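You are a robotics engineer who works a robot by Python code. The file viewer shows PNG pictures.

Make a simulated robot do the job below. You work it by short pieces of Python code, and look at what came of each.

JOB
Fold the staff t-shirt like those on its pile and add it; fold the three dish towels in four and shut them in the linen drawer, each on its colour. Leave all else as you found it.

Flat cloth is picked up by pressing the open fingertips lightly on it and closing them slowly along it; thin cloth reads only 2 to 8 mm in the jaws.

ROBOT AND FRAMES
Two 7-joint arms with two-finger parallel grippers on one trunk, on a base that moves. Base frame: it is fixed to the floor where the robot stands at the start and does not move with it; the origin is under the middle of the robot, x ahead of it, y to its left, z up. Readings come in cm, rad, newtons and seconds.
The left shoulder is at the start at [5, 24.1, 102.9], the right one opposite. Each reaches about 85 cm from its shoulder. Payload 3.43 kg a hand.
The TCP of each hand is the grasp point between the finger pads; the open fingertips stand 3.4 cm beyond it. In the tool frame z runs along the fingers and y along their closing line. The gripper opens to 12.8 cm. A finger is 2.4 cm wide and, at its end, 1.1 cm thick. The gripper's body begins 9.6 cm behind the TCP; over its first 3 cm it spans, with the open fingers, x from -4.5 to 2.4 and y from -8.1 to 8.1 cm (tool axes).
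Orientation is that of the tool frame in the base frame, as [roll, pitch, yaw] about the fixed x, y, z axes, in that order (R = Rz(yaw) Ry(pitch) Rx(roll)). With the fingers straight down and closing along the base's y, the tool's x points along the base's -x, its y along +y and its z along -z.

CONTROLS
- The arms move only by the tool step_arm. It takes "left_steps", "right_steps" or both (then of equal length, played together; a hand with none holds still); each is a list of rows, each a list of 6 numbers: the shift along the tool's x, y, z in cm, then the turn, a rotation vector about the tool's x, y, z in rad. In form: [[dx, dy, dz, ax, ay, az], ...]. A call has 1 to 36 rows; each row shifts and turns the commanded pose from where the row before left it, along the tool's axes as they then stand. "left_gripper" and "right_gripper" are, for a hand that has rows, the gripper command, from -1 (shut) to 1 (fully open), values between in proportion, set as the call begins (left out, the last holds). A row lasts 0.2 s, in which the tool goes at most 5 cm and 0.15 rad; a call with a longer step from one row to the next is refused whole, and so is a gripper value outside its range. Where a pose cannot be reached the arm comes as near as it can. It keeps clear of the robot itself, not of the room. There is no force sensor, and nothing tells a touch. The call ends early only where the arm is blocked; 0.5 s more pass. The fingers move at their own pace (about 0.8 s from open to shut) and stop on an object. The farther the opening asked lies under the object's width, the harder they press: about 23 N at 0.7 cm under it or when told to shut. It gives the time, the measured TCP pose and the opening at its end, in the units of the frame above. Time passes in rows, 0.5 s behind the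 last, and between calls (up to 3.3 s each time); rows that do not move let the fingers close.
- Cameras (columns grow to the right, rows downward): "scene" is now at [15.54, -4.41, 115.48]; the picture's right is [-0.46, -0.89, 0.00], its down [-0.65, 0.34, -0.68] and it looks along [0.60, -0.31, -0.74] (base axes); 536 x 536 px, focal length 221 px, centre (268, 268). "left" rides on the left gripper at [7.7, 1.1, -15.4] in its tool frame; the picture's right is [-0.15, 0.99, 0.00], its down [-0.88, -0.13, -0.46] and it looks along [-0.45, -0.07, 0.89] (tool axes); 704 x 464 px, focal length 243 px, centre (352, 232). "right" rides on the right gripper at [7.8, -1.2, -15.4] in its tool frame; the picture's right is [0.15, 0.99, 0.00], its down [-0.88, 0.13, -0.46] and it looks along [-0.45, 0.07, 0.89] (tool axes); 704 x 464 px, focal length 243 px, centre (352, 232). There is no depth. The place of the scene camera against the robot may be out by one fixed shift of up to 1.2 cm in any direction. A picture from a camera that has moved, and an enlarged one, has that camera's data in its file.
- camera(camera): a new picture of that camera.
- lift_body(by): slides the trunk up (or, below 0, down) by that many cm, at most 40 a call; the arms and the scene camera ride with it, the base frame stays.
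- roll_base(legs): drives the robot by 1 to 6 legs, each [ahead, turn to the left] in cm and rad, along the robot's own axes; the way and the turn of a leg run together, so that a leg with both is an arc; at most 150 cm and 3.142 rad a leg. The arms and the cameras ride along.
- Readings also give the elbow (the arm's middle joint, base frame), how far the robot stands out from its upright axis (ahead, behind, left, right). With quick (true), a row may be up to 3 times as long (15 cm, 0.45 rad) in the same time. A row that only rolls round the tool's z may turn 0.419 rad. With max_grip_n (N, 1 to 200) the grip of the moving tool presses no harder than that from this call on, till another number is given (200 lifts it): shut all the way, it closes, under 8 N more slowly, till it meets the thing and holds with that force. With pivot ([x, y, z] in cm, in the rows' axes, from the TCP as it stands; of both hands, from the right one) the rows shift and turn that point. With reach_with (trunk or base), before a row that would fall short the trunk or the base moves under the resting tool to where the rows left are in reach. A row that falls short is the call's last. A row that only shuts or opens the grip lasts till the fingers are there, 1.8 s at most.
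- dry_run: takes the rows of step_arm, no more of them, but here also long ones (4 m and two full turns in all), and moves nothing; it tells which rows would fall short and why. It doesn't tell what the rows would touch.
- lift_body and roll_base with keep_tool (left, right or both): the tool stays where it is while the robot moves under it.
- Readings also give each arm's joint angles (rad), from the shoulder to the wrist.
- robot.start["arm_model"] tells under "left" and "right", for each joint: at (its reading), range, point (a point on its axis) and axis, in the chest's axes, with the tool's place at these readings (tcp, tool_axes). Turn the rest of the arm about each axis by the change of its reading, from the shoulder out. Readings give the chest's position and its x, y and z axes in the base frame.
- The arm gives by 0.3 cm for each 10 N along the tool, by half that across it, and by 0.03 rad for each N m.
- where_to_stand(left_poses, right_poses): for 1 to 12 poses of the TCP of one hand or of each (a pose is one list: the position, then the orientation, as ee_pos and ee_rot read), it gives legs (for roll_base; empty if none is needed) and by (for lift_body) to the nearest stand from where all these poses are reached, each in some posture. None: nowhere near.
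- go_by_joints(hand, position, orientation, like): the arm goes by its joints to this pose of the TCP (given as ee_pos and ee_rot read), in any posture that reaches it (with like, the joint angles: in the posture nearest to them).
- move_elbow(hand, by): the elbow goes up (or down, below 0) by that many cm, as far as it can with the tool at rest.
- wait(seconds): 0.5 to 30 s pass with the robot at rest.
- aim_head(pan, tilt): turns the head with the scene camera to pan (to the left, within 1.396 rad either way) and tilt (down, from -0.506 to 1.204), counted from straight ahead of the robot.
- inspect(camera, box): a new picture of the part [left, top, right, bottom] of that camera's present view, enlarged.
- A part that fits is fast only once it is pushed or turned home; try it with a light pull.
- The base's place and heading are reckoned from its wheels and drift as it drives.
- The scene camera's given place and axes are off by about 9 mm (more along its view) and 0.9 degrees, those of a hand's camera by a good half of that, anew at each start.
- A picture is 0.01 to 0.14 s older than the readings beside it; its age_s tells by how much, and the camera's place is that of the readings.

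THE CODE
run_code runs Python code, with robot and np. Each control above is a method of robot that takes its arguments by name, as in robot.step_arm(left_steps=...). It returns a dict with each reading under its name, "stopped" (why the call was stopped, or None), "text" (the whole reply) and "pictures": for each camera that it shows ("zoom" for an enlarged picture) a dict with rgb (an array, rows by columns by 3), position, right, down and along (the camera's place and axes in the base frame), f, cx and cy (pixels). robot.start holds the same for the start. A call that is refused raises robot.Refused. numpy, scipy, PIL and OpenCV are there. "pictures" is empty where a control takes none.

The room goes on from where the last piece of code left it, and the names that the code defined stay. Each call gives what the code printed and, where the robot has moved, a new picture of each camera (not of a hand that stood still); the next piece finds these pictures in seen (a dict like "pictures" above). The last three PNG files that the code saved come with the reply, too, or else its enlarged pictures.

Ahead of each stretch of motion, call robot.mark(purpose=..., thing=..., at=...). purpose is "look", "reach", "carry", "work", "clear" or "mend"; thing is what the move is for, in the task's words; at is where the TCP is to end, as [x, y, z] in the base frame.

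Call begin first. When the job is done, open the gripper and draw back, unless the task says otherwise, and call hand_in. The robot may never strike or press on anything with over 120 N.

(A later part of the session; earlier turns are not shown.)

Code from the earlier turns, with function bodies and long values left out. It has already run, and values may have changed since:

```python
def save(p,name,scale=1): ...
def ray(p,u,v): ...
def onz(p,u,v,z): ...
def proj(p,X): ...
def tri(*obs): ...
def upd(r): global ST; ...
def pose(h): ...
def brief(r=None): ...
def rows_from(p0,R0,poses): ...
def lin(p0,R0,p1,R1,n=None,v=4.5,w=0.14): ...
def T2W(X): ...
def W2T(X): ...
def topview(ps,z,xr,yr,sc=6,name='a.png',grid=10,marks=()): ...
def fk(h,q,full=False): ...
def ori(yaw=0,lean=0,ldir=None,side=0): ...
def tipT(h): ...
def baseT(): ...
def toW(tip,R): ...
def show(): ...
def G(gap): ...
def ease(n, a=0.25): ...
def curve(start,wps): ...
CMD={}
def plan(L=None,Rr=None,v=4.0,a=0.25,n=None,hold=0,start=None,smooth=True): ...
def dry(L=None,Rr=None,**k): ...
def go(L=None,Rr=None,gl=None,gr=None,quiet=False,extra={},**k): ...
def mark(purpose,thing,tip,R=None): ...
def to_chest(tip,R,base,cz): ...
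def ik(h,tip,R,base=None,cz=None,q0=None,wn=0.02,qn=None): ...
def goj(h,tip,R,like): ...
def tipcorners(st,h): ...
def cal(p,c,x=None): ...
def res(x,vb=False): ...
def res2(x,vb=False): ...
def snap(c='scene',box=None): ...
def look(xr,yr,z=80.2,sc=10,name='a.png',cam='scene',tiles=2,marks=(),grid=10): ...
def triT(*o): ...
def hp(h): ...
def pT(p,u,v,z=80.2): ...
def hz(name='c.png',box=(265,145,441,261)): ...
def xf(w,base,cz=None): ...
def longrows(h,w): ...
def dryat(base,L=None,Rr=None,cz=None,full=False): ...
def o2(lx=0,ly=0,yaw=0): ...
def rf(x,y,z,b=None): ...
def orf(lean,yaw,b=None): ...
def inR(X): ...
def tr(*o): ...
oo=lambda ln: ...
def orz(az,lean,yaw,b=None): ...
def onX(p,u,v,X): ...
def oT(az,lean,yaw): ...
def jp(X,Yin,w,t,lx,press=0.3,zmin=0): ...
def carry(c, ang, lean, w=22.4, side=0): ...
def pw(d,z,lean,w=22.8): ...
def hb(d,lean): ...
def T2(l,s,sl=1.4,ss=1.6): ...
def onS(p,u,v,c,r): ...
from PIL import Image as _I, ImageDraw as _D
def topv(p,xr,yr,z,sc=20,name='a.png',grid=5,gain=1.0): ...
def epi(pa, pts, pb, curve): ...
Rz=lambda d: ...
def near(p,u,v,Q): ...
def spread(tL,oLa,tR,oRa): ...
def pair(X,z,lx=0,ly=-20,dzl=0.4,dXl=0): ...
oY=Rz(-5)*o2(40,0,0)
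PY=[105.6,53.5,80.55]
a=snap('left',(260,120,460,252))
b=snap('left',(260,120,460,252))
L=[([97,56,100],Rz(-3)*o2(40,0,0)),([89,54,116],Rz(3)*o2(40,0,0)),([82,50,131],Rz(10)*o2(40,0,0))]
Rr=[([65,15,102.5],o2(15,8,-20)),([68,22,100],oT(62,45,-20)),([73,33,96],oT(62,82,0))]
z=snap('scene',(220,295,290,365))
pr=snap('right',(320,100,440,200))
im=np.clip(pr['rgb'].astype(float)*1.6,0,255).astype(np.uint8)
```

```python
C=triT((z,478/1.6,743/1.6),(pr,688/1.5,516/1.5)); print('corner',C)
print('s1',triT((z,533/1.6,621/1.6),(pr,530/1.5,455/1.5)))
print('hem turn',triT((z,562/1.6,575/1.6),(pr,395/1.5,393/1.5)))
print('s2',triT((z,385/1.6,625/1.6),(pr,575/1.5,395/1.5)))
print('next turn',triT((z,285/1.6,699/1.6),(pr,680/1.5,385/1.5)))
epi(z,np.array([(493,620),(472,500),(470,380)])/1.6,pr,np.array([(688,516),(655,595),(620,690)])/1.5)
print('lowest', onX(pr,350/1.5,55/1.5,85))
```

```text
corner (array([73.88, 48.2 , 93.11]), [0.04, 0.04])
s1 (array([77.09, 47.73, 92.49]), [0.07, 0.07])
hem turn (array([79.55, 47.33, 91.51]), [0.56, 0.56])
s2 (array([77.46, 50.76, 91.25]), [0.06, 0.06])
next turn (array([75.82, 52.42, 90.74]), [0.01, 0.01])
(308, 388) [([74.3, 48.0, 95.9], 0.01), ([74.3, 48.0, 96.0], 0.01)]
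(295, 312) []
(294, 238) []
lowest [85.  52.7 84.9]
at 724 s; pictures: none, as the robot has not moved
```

```python
piv0=tipT('left')[0]; newp=np.array([82,54,131.])
Cp=newp+(piv0-np.array([82,50,131.]))+Rz(50).apply(C[0]-piv0); print(Cp)
oC=oT(45,97,0) ; oC=oT(45,85,0); dvec=oC.as_matrix()[:,2]
tip0=Cp-7*dvec; tip0[2]=Cp[2]+1.4+0.5
L=[(newp,Rz(60)*o2(40,0,0))]; Rr=[(tip0,oC)]; print(tip0)
dry(L,Rr,start=CMD,n=12)
```

```text
[78.28 46.88 93.11]
[73.35 41.94 95.01]
12 rows: every row is in reach
at 724 s; pictures: scene
```

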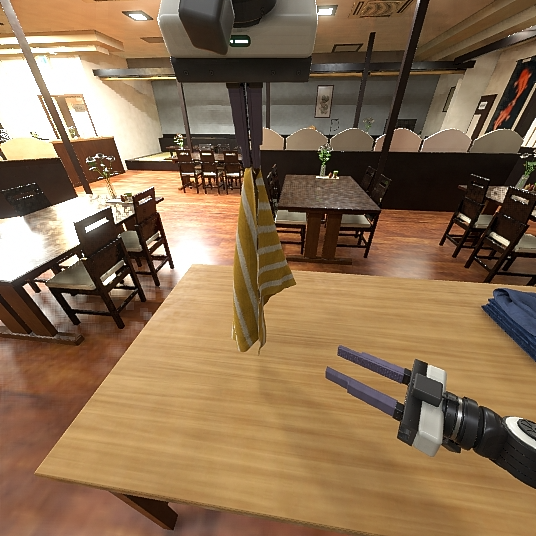

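```python
oC=oT(45,80,0); dvec=oC.as_matrix()[:,2]; xvec=oC.as_matrix()[:,0]
tip0=Cp-7*dvec-1.4*xvec
mark('reach','yellow dish towel',Cp+2.7*dvec-1.4*xvec,oC)
go(L,[(tip0,oC)],gr=4.0,start=CMD,n=12,hold=3)
z=snap('scene',(230,300,310,380)); save(z,'a.png',1.6)
pr=snap('right',(290,130,430,222)); im=np.clip(pr['rgb'].astype(float)*1.5,0,255).astype(np.uint8); _I.fromarray(im).resize((1056,696)).save('b.png')
print(proj(z,T2W(Cp))*1.6,proj(pr,T2W(Cp))*1.5)
```

```text
err left [-0.09 -0.   -0.24] 0.5 deg
 err right [-0.22 -0.17 -0.19] 0.3 deg
t 727.2 stopped None baseT [27.96 39.59  0.04] chest z 120.81
  left tip [ 81.91  54.   130.76] z [ 0.32  0.55 -0.77] x [-0.39 -0.66 -0.64] gap 0.2 elb [ 53.  60. 143.] q [ 2.44 -0.11 -2.04  0.87  1.84 -1.92  1.66]
  right tip [73.36 42.   95.52] z [ 0.69  0.7  -0.17] x [-0.12 -0.12 -0.99] gap 3.95 elb [ 47.  -6. 102.] q [ 0.54  0.85 -1.29  2.25  2.59  0.58 -1.81]
[407.92 427.62] [508.33 337.48]
at 728 s; pictures: scene, right, left, a.png, b.png
```

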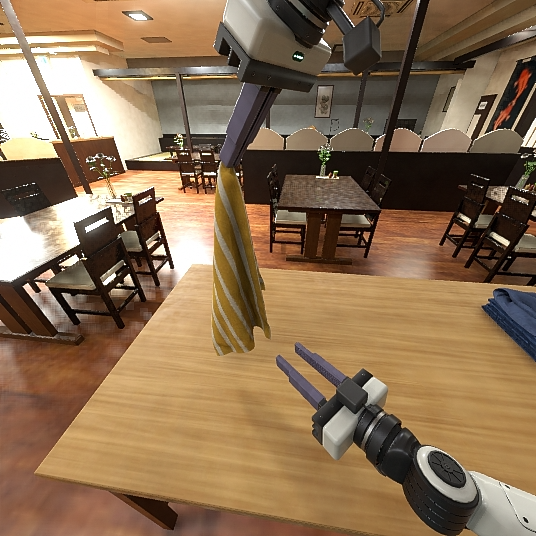

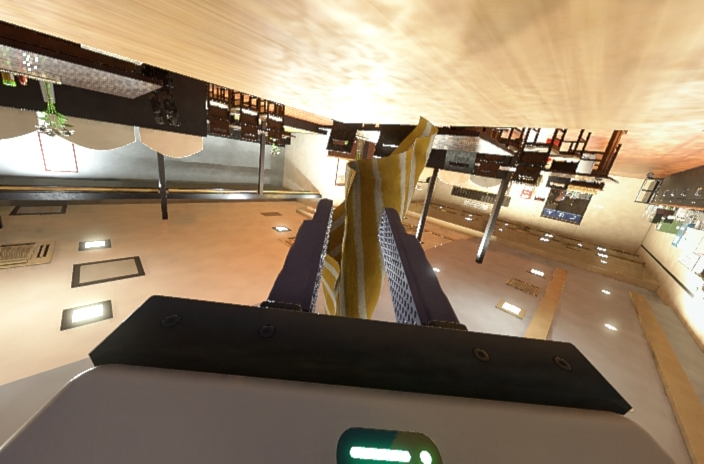

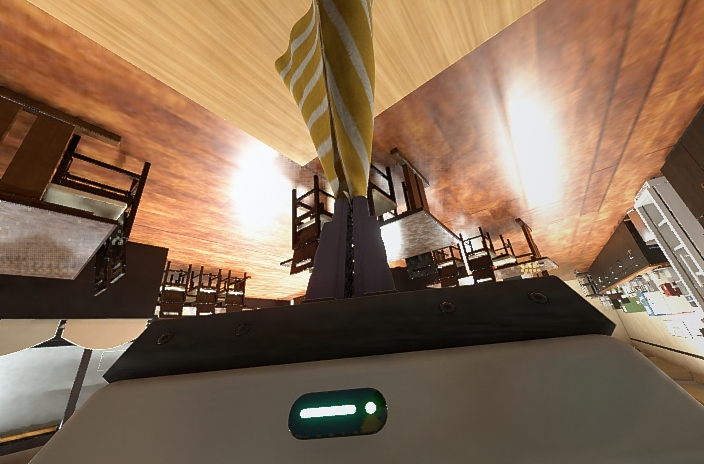

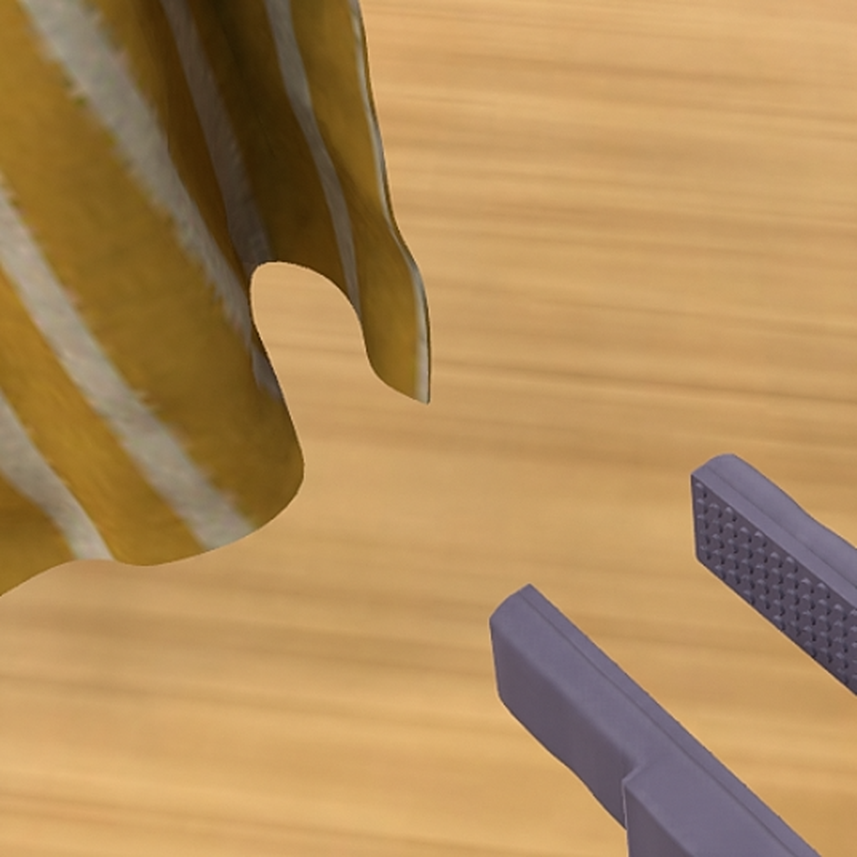

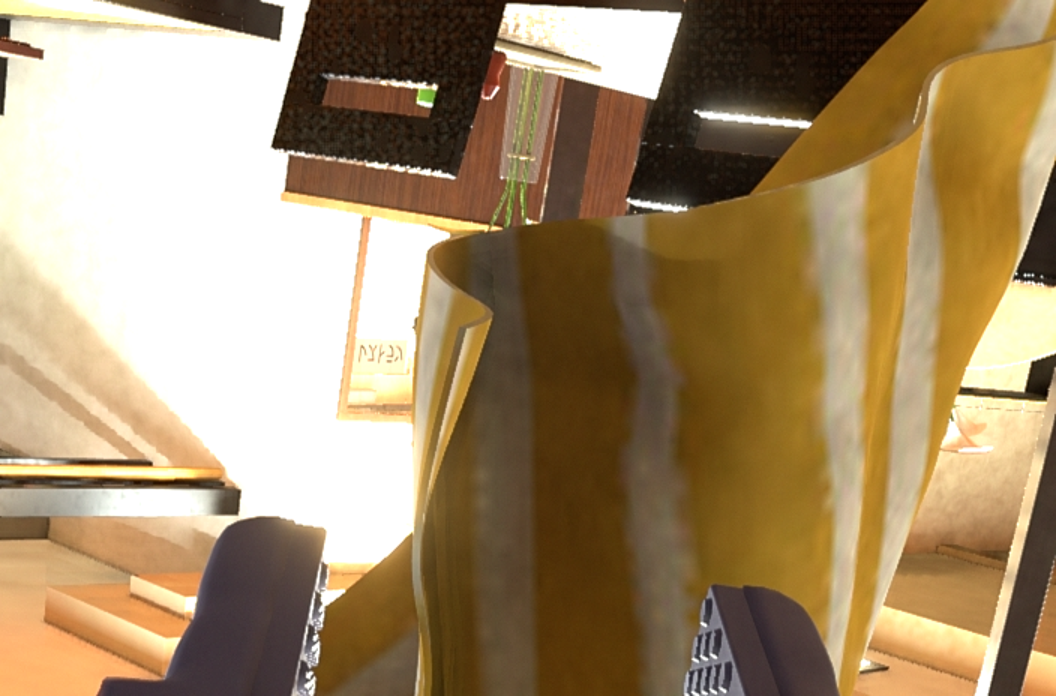

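```python
t,R=tipT('right'); Rm=R.as_matrix()
for nm,a_,b_ in [('corner',(429,404),(461,328)),('s1',(358,315),(440,275)),('next pleat',(303,470),(720,203)),('s3',(232,543),(835,175))]:
    q=triT((z,a_[0]/1.6,a_[1]/1.6),(pr,b_[0]/1.5,b_[1]/1.5)); print(nm,q,np.round(Rm.T@(q[0]-t),2))
z=snap('scene',(230,300,310,380)); save(z,'a.png',1.6)
```

```text
corner (array([78.94, 46.54, 93.11]), [0.04, 0.04]) [ 1.15 -0.77  7.46]
s1 (array([81.59, 48.64, 92.58]), [0.1, 0.1]) [ 1.1  -1.17 10.85]
next pleat (array([77.71, 49.54, 91.12]), [0.58, 0.58]) [2.89 2.22 9.04]
s3 (array([76.39, 50.74, 90.37]), [0.33, 0.33]) [3.64 4.01 9.1 ]
at 730 s; pictures: a.png
```

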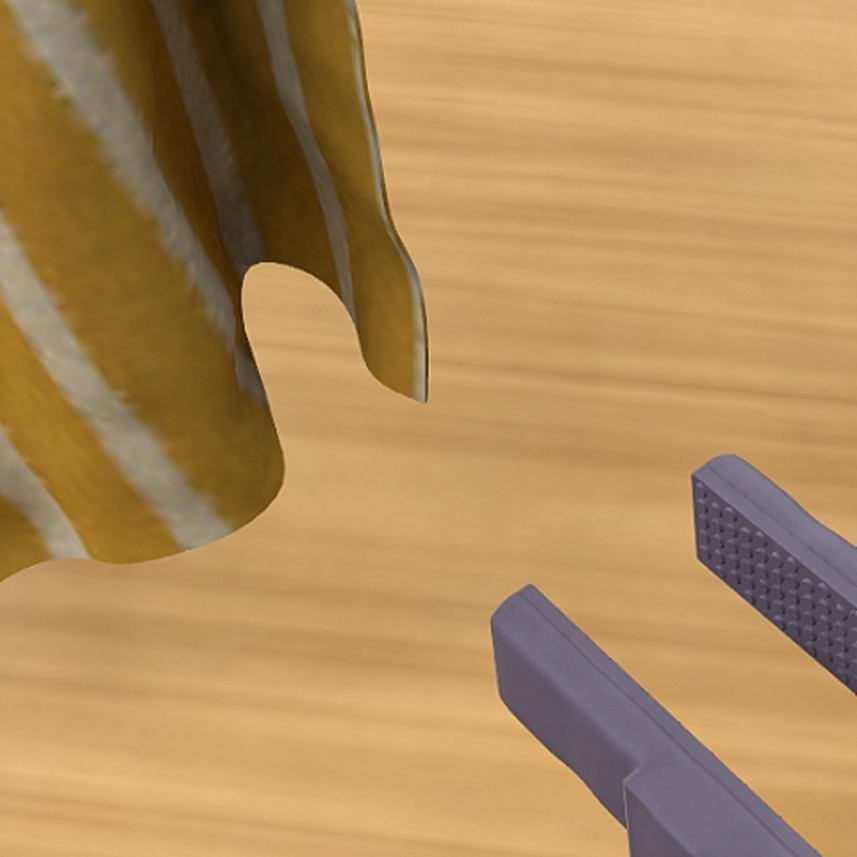

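```python
yvec=oC.as_matrix()[:,1]
tipA=tip0+5*dvec-1.1*yvec-0.25*xvec; tip2=tip0+10.15*dvec-1.1*yvec-0.25*xvec
go(None,[(tipA,oC),(tip2,oC)],gr=3.3,start=CMD,v=2,quiet=True)
z=snap('scene',(230,300,310,380)); save(z,'a.png',1.2)
mark('work','yellow dish towel',tip2,oC)
go(None,[(tip2,oC)],gr=0,start=CMD,n=1,hold=4)
p5=snap('right',(300,160,410,270)); _I.fromarray(np.clip(p5['rgb'].astype(float)*1.5,0,255).astype(np.uint8)).save('b.png')
z=snap('scene',(230,300,310,380)); save(z,'c.png',1.2)
```

```text
err right [-0.2   0.07 -0.17] 0.4 deg
t 733.7 stopped None baseT [27.96 39.59  0.04] chest z 120.81
  left tip [ 81.91  54.01 130.77] z [ 0.32  0.55 -0.77] x [-0.39 -0.67 -0.64] gap 0.2 elb [ 53.  60. 143.] q [ 2.44 -0.1  -2.04  0.87  1.84 -1.92  1.66]
  right tip [81.25 48.56 94.02] z [ 0.69  0.7  -0.17] x [-0.12 -0.12 -0.99] gap 0.22 elb [ 53.   1. 101.] q [ 0.72  0.58 -1.34  1.9   2.7   0.52 -1.82]
at 734 s; pictures: scene, right, a.png, b.png, c.png
```

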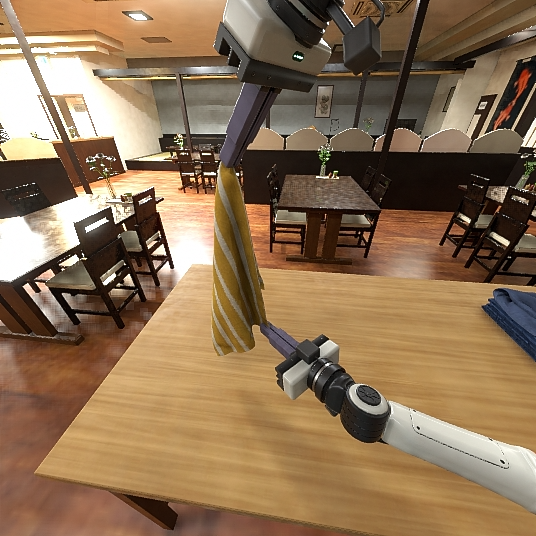

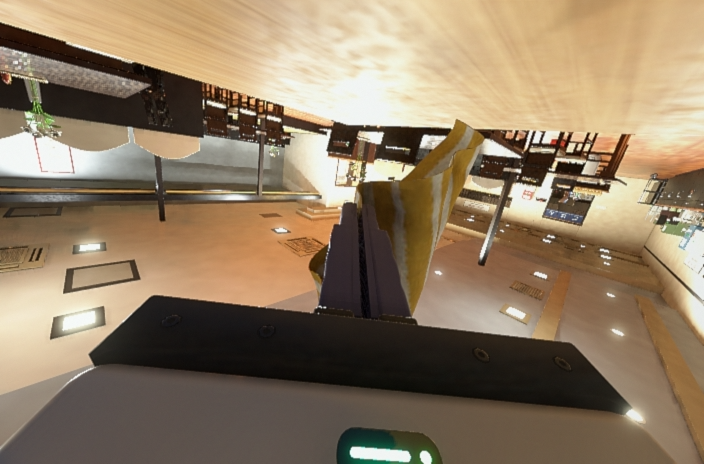

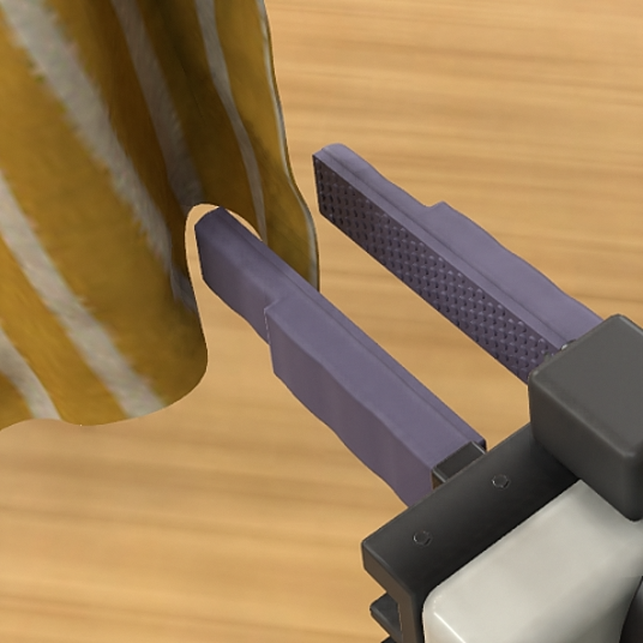

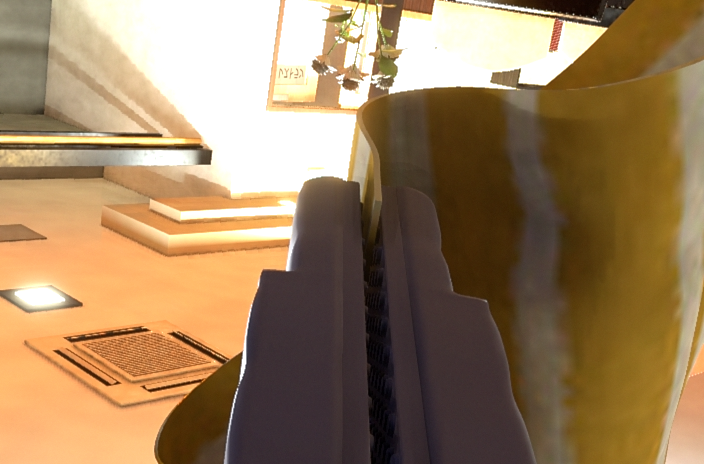

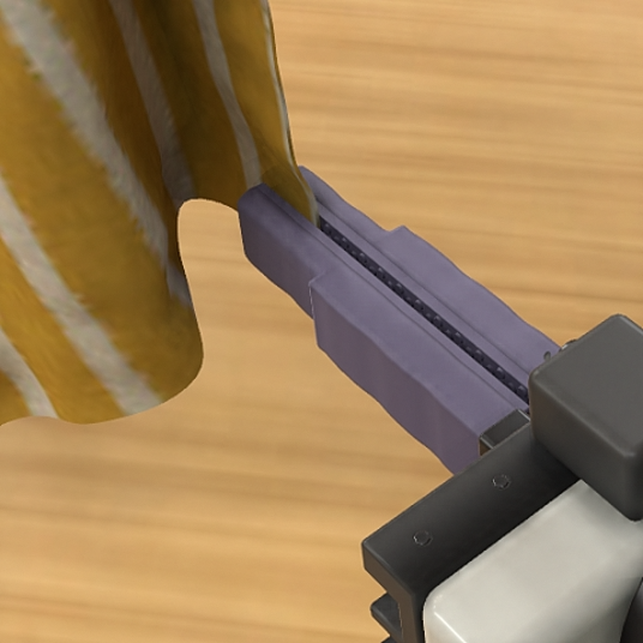

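```python
oHold=Rz(40)*o2(0,-35,90)
L=[([79,57,121],oT(25,42,0)),([75,52,108],oT(-15,58,0)),([71.5,40,100],oT(-45,80,0))]
Rr=[([79,33,100],oT(60,62,32)),([80,23,116],o2(0,0,90)),([82,26,130],oHold)]
for (a_,_),(b_,_) in zip(L,Rr): print(np.linalg.norm(np.array(a_)-np.array(b_)))
dry(L,Rr,start=CMD,v=4,a=0.14)
```

```text
31.89043743820395
30.495901363953813
34.73110997362451
24 rows: left hand would fall short: row 15, 16, 17, 18, 19, 20, 21 (row 15: joint 4 at its end (1 is at the shoulder); short by 0.8 cm and 0.035 rad; another posture of the arm reaches the last pose; with reach_with the robot looks for a place from which the rows are in reach)
at 734 s; pictures: scene
```

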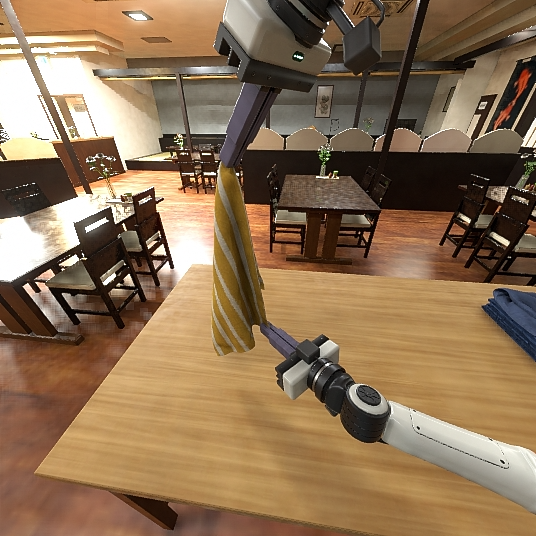

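```python
L=[([83,57,123],oT(25,42,0)),([83,54,111],oT(-20,58,0)),([77,40,99.5],oT(-48,80,0))]
Rr=[([82,32,102],oT(60,62,32)),([83,23,117],o2(0,0,90)),([84,26,130],oHold)]
for (a_,_),(b_,_) in zip(L,Rr): print(np.linalg.norm(np.array(a_)-np.array(b_)))
dry(L,Rr,start=CMD,v=4,a=0.14)
```

```text
32.66496594212215
31.575306807693888
34.2819194328439
24 rows: every row is in reach
at 734 s; pictures: scene
```

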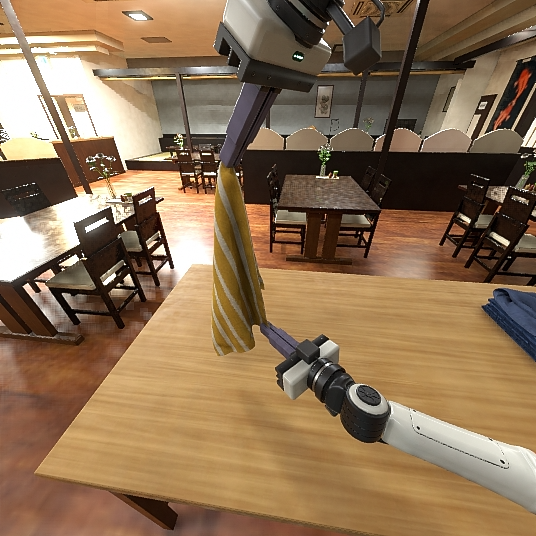

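```python
mark('work','yellow dish towel',Rr[-1][0],Rr[-1][1])
go(L,Rr,start=CMD,v=4,a=0.14,quiet=True)
z=snap('scene',(200,130,450,380)); save(z,'c.png',1.4)
mark('reach','yellow dish towel',[81,30,94],oT(-48,80,0))
go([([75.5,41.5,97],oT(-48,80,0))],None,gl=4.0,start=CMD,n=4,hold=3)
z=snap('scene',(200,130,450,380)); save(z,'a.png',1.8)
pl=snap('left',(200,60,520,290)); save(pl,'b.png',1.5)
```

```text
err right [-0.18  0.27 -0.41] 0.5 deg
 err left [-0.26 -0.06 -0.21] 0.7 deg
t 740.7 stopped None baseT [27.96 39.59  0.04] chest z 120.8
  left tip [75.24 41.44 96.79] z [ 0.65 -0.74 -0.17] x [-0.12  0.12 -0.98] gap 4.05 elb [ 49.  88. 112.] q [ 1.13  0.93 -1.81  2.17 -0.81 -0.48  1.93]
  right tip [ 83.82  26.18 130.03] z [ 0.37 -0.44 -0.82] x [ 0.53 -0.63  0.58] gap 0.22 elb [ 53.  17. 145.] q [ 2.5   0.04 -2.11  1.02  1.94 -1.8  -1.55]
at 742 s; pictures: scene, right, left, c.png, a.png, b.png
```

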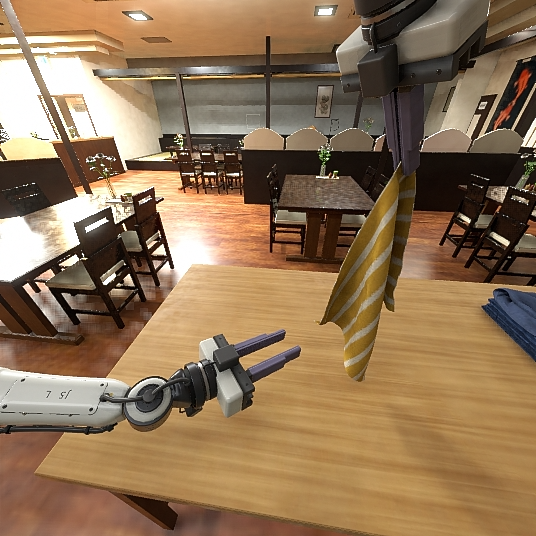

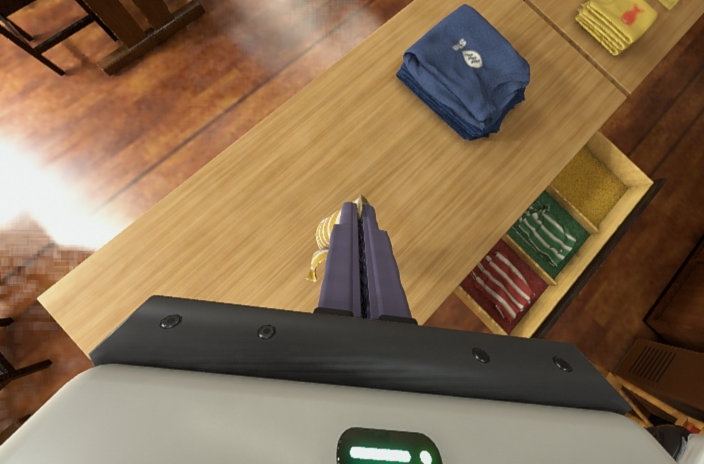

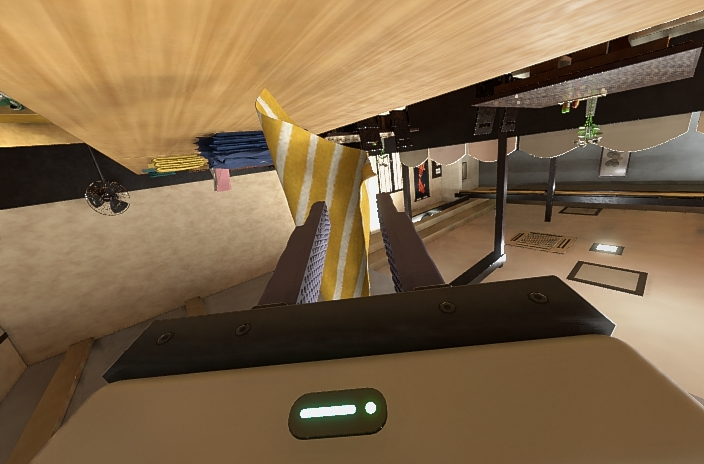

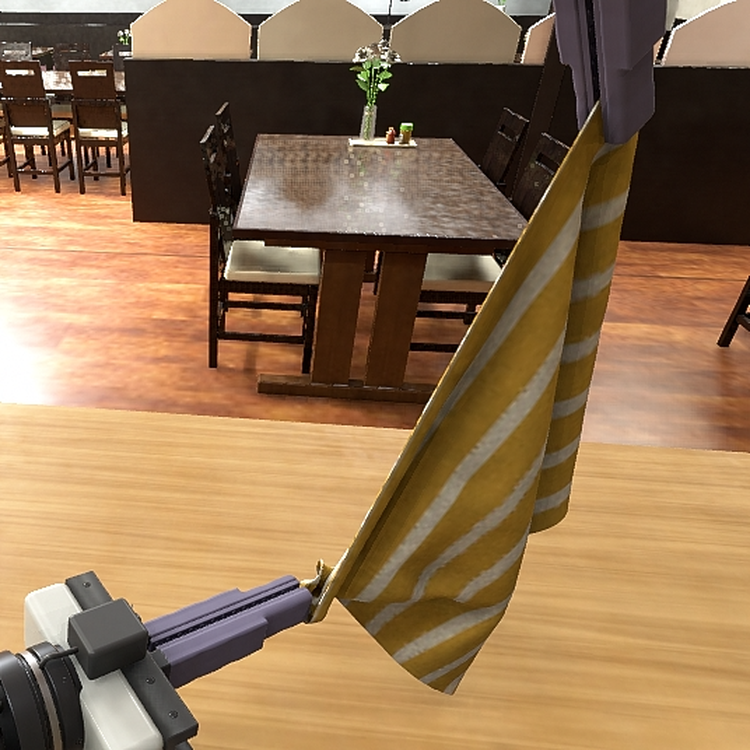

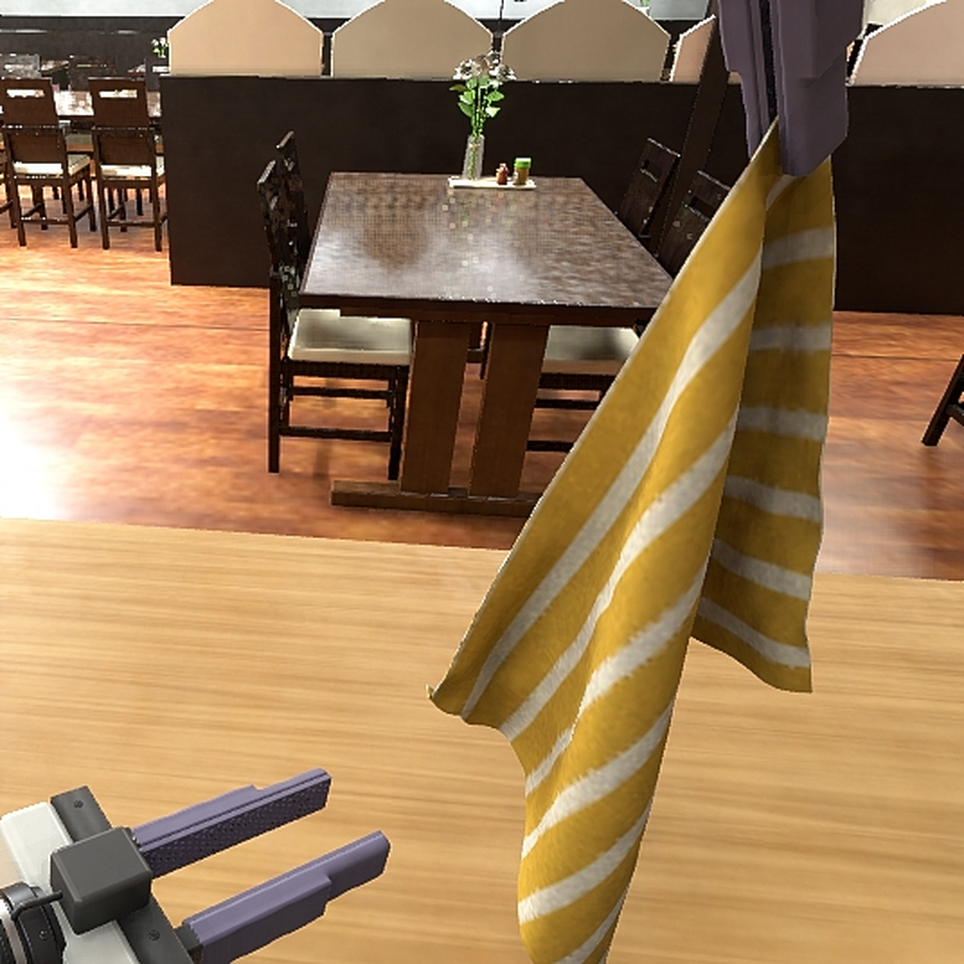

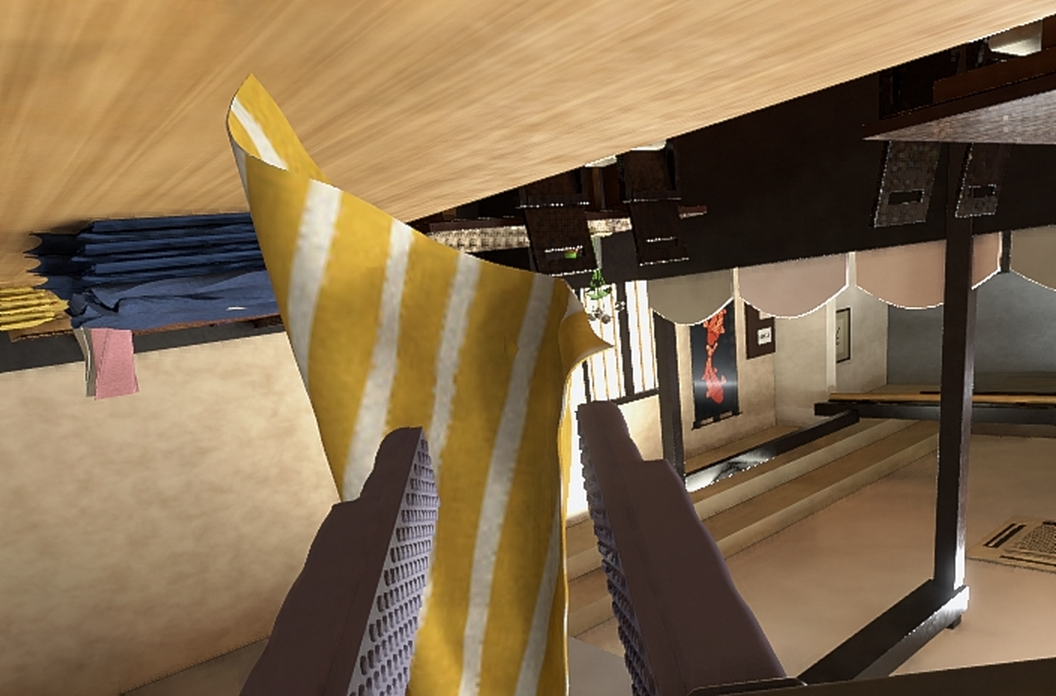

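```python
z=snap('scene',(295,295,355,355)); save(z,'a.png',1.6)
pl=snap('left',(310,120,420,193)); save(pl,'b.png',1.5)
```

```text
at 746 s; pictures: a.png, b.png
```

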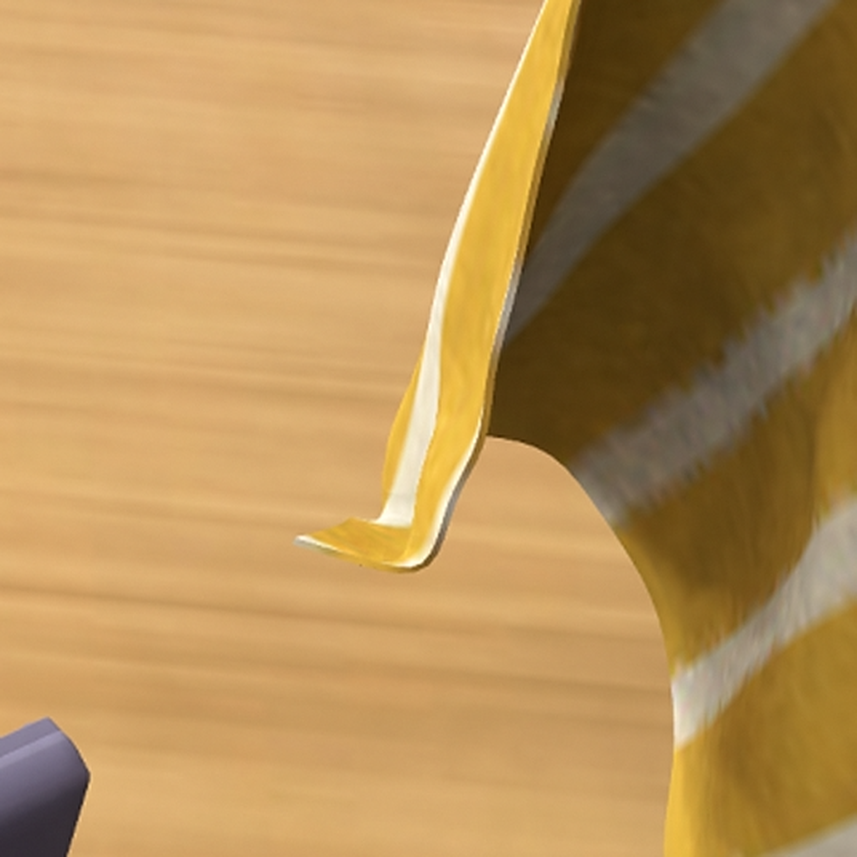

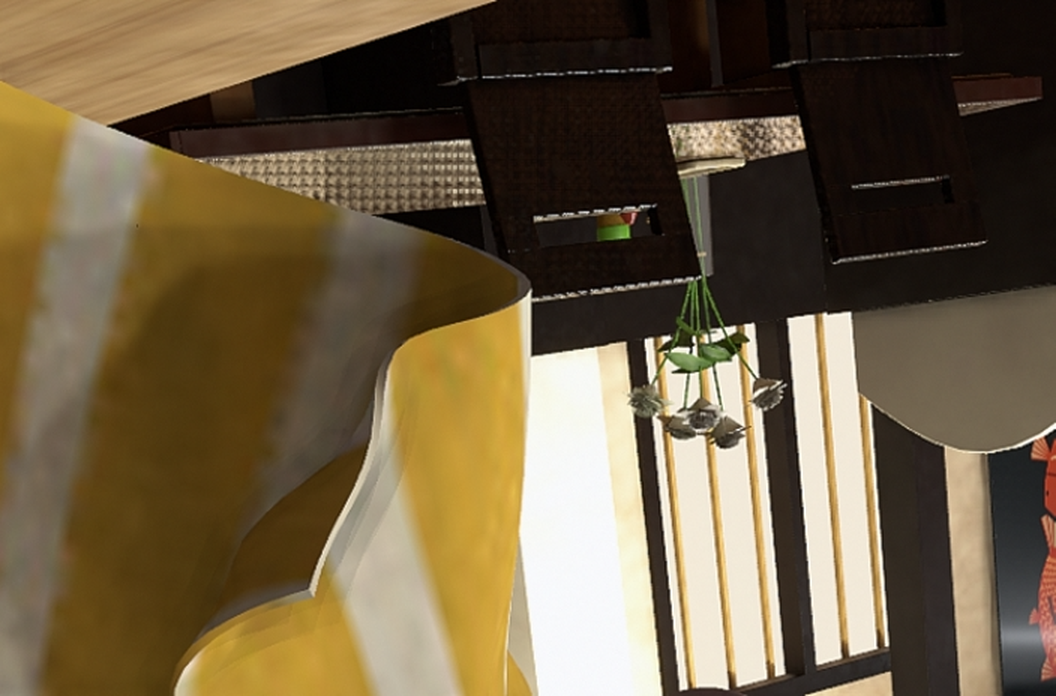

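```python
z=snap('scene',(295,295,355,355)); save(z,'a.png',1.6)
pl=snap('left',(290,130,410,209)); save(pl,'b.png',1.5)
ps=snap('scene',(200,130,450,380)); save(ps,'c.png',1.4)
```

```text
at 748 s; pictures: a.png, b.png, c.png
```

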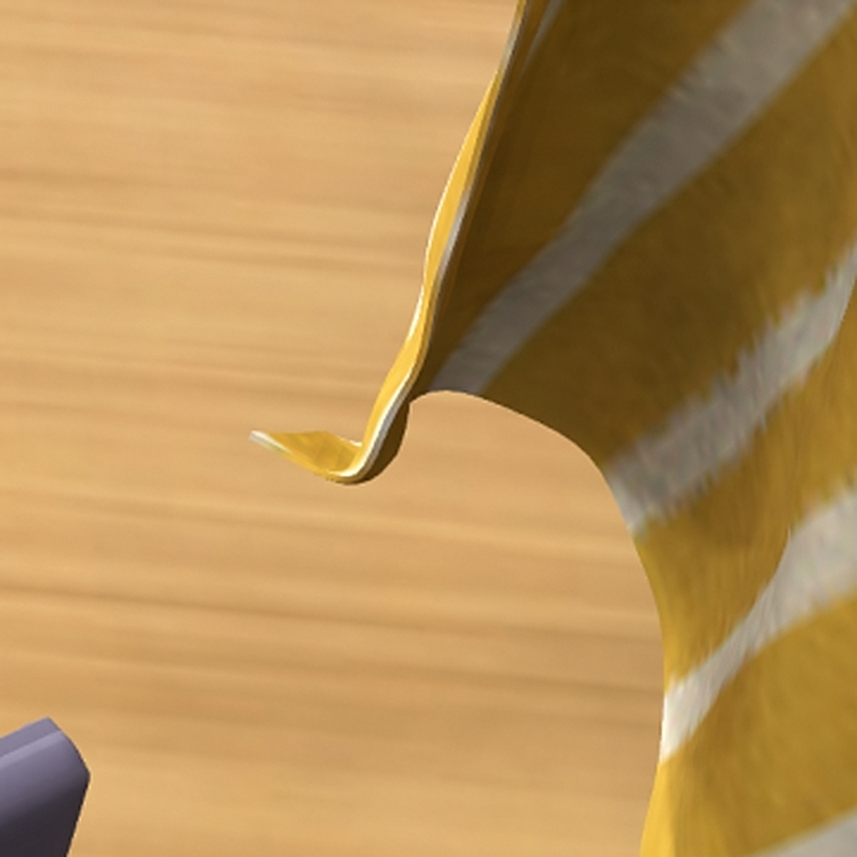

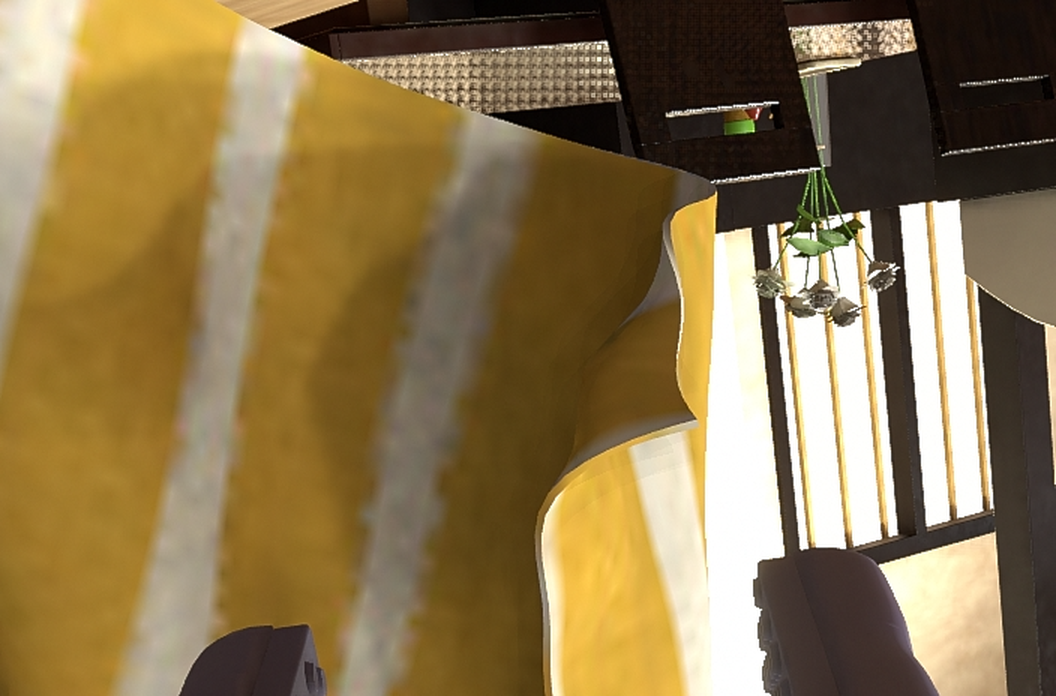

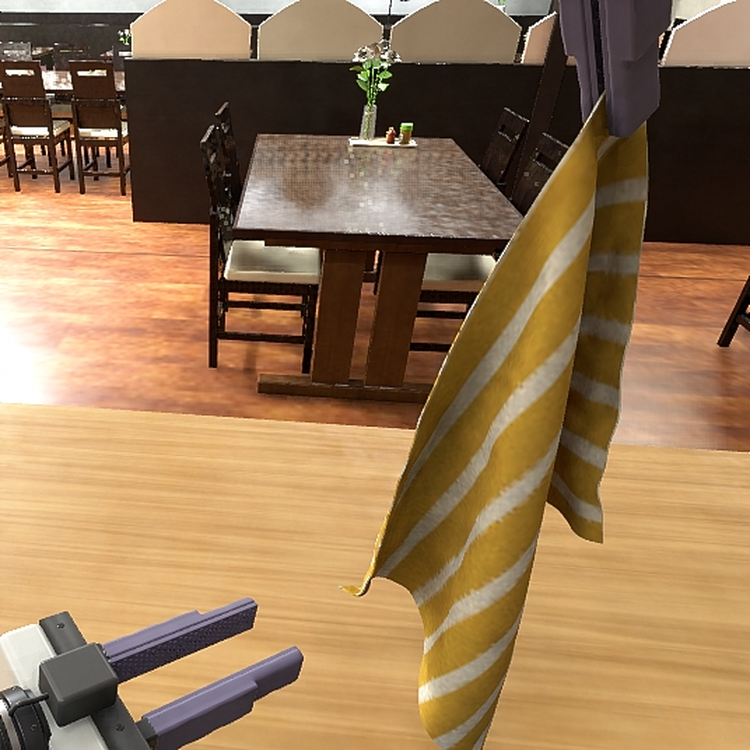

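```python
t,R=tipT('left'); Rm=R.as_matrix()
for nm,a_,b_ in [('tip',(251,432),(697,420)),('knee',(360,476),(556,490)),('s1 hem',(460,393),(697,175)),('s2 hem',(622,505),(503,125)),('s3 hem',(663,730),(275,35)),('edge up',(420,345),(545,620))]:
    q=triT((z,a_[0]/1.6,a_[1]/1.6),(pl,b_[0]/1.5,b_[1]/1.5)); print(nm,q,np.round(Rm.T@(q[0]-t),2))
z=snap('scene',(295,295,355,355)); save(z,'a.png',1.6)
pl=snap('left',(290,130,410,209)); save(pl,'b.png',1.5)
```

```text
tip (array([82.11, 36.7 , 95.63]), [0.0, 0.0]) [-0.28  2.01  8.18]
knee (array([80.91, 35.09, 96.28]), [0.06, 0.06]) [-0.98  0.03  8.47]
s1 hem (array([86.56, 32.57, 92.53]), [0.06, 0.06]) [ 1.71  2.62 14.67]
s2 hem (array([85.4 , 29.61, 91.36]), [0.05, 0.05]) [ 2.64 -0.2  16.3 ]
s3 hem (array([81.84, 29.03, 89.78]), [0.04, 0.04]) [ 4.56 -3.23 14.67]
edge up (array([81.56, 34.17, 98.31]), [0.29, 0.29]) [-3.17 -0.11  9.22]
at 748 s; pictures: a.png, b.png
```

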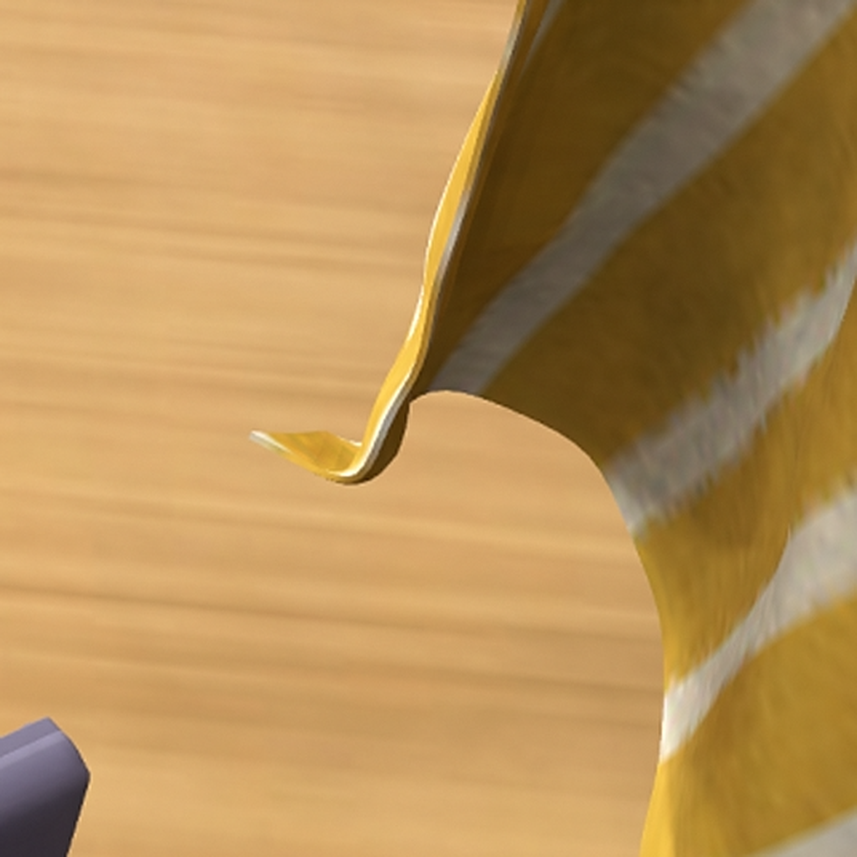

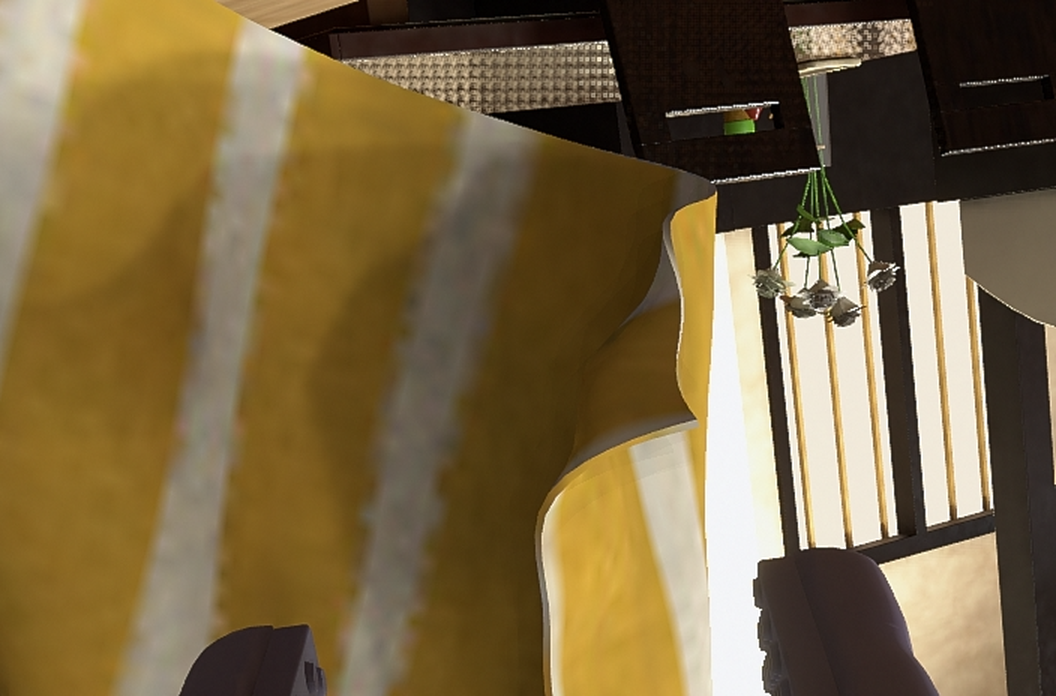

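```python
oC=oT(-32,70,0); dvec=oC.as_matrix()[:,2]; xvec=oC.as_matrix()[:,0]; yvec=oC.as_matrix()[:,1]
E=np.array([81.15,34.75,97.0])+np.array([0.15,0,0.1])+0.3*yvec
L=[(E-3*dvec,oC),(E+2.7*dvec,oC)]
dry(L,None,start=CMD,v=2)
mark('reach','yellow dish towel',L[-1][0],oC)
go(L,None,gl=4.2,start=CMD,v=2,a=0.12)
z=snap('scene',(295,290,355,350)); save(z,'a.png',1.4)
pl=snap('left',(290,150,410,250)); save(pl,'b.png',1.3)
```

```text
9 rows: every row is in reach
 err left [-0.2  -0.1  -0.11] 0.4 deg
t 749.8 stopped None baseT [27.96 39.59  0.04] chest z 120.86
  left tip [83.41 33.56 96.07] z [ 0.79 -0.5  -0.34] x [-0.29  0.18 -0.94] gap 4.25 elb [ 60.  76. 114.] q [ 1.34  0.42 -1.85  1.95 -0.1  -0.95  1.65]
  right tip [ 83.84  26.18 130.02] z [ 0.37 -0.44 -0.82] x [ 0.53 -0.63  0.58] gap 0.22 elb [ 53.  17. 145.] q [ 2.5   0.04 -2.11  1.02  1.94 -1.8  -1.55]
at 750 s; pictures: scene, left, a.png, b.png
```

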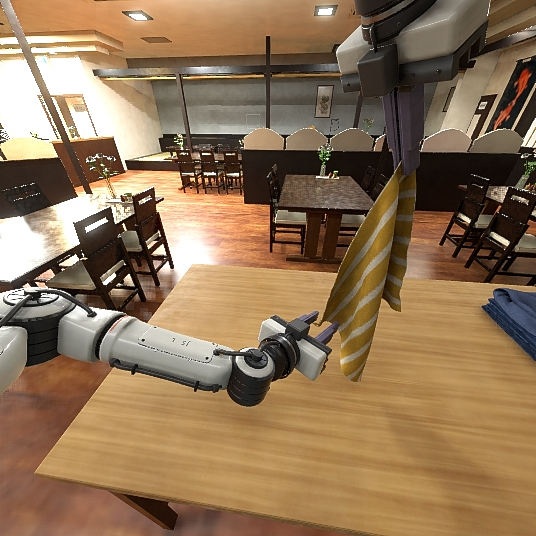

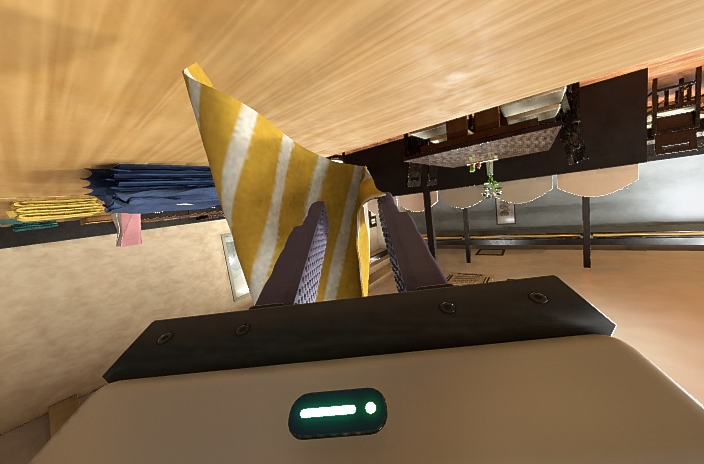

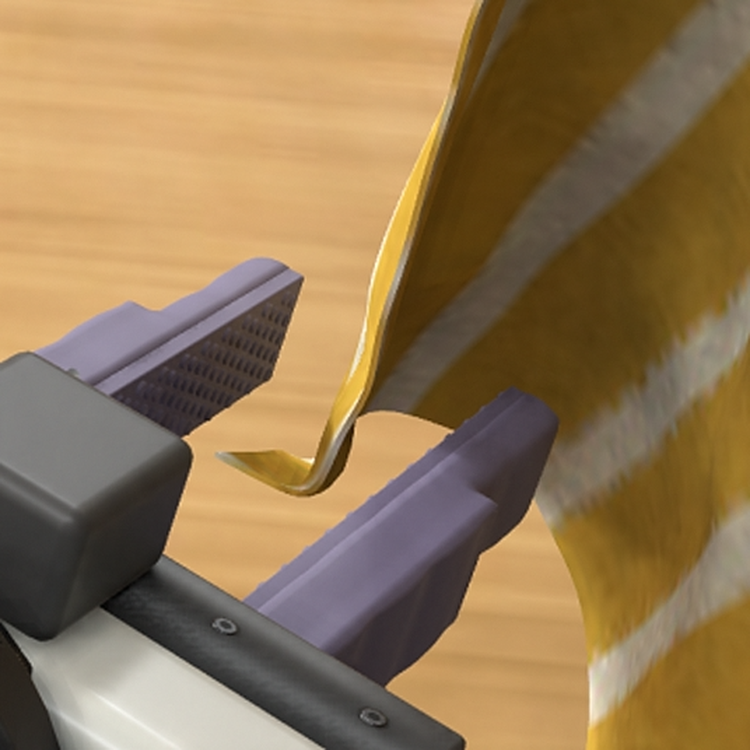

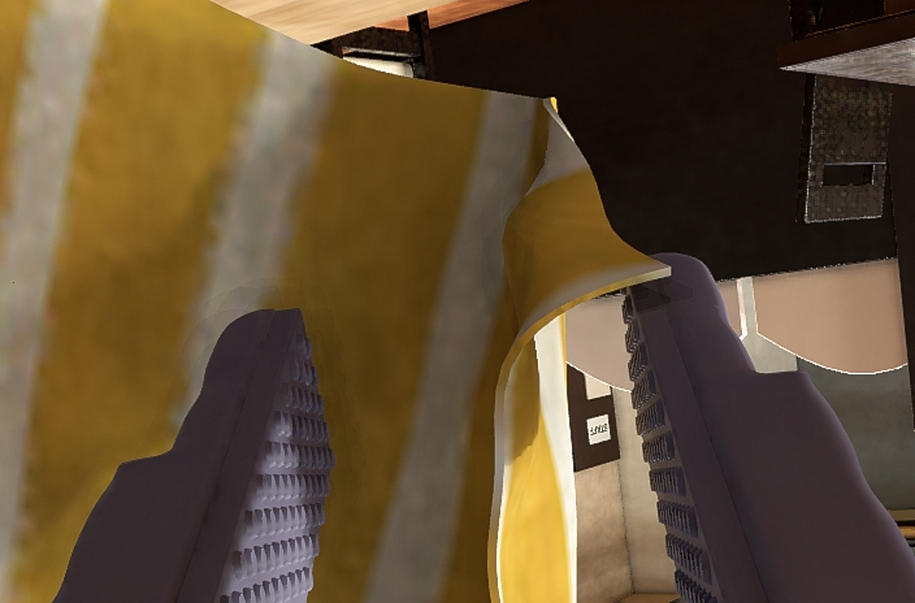

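```python
tipC=E+2.7*dvec+0.3*xvec+0.1*yvec
mark('work','yellow dish towel',tipC,oC)
go([(tipC,oC)],None,gl=0,start=CMD,n=1,hold=4)
pl=snap('left',(290,150,410,250)); save(pl,'b.png',1)
L=[([80,42,100],oT(-48,58,-22)),([73,48,107],oT(-65,30,-58)),([64,47,115.5],o2(0,-3,-90))]
Rr=[([80,21,126],Rz(25)*o2(0,-24,90)),([73,16,120.5],Rz(10)*o2(0,-10,90)),([64,12,115.5],o2(0,3,90))]
for (a_,_),(b_,_) in zip(L,Rr): print(np.linalg.norm(np.array(a_)-np.array(b_)))
print(np.linalg.norm(tipC-np.array([84,26,130])))
for (_,R_) in [(0,oC)]+L: print(np.round(R_.as_matrix().T,2).tolist())
dry(L,Rr,start=CMD,v=3.5,a=0.14)
```

```text
err left [-0.34 -0.1  -0.19] 0.5 deg
t 751.5 stopped None baseT [27.96 39.59  0.04] chest z 120.87
  left tip [83.24 33.7  95.7 ] z [ 0.79 -0.51 -0.34] x [-0.29  0.18 -0.94] gap 0.21 elb [ 60.  76. 113.] q [ 1.33  0.42 -1.85  1.95 -0.11 -0.95  1.65]
  right tip [ 83.83  26.18 130.02] z [ 0.37 -0.44 -0.82] x [ 0.53 -0.63  0.58] gap 0.22 elb [ 53.  17. 145.] q [ 2.5   0.04 -2.11  1.02  1.94 -1.8  -1.55]
33.421549934136806
34.73110997362451
35.0
34.98829679287
[[-0.29, 0.18, -0.94], [0.53, 0.85, 0.0], [0.8, -0.5, -0.34]]
[[-0.05, 0.62, -0.79], [0.82, 0.47, 0.32], [0.57, -0.63, -0.53]]
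[[0.57, 0.77, -0.26], [0.79, -0.44, 0.42], [0.21, -0.45, -0.87]]
[[-0.0, 1.0, -0.05], [1.0, 0.0, 0.0], [0.0, -0.05, -1.0]]
24 rows: every row is in reach
at 752 s; pictures: scene, left, b.png
```

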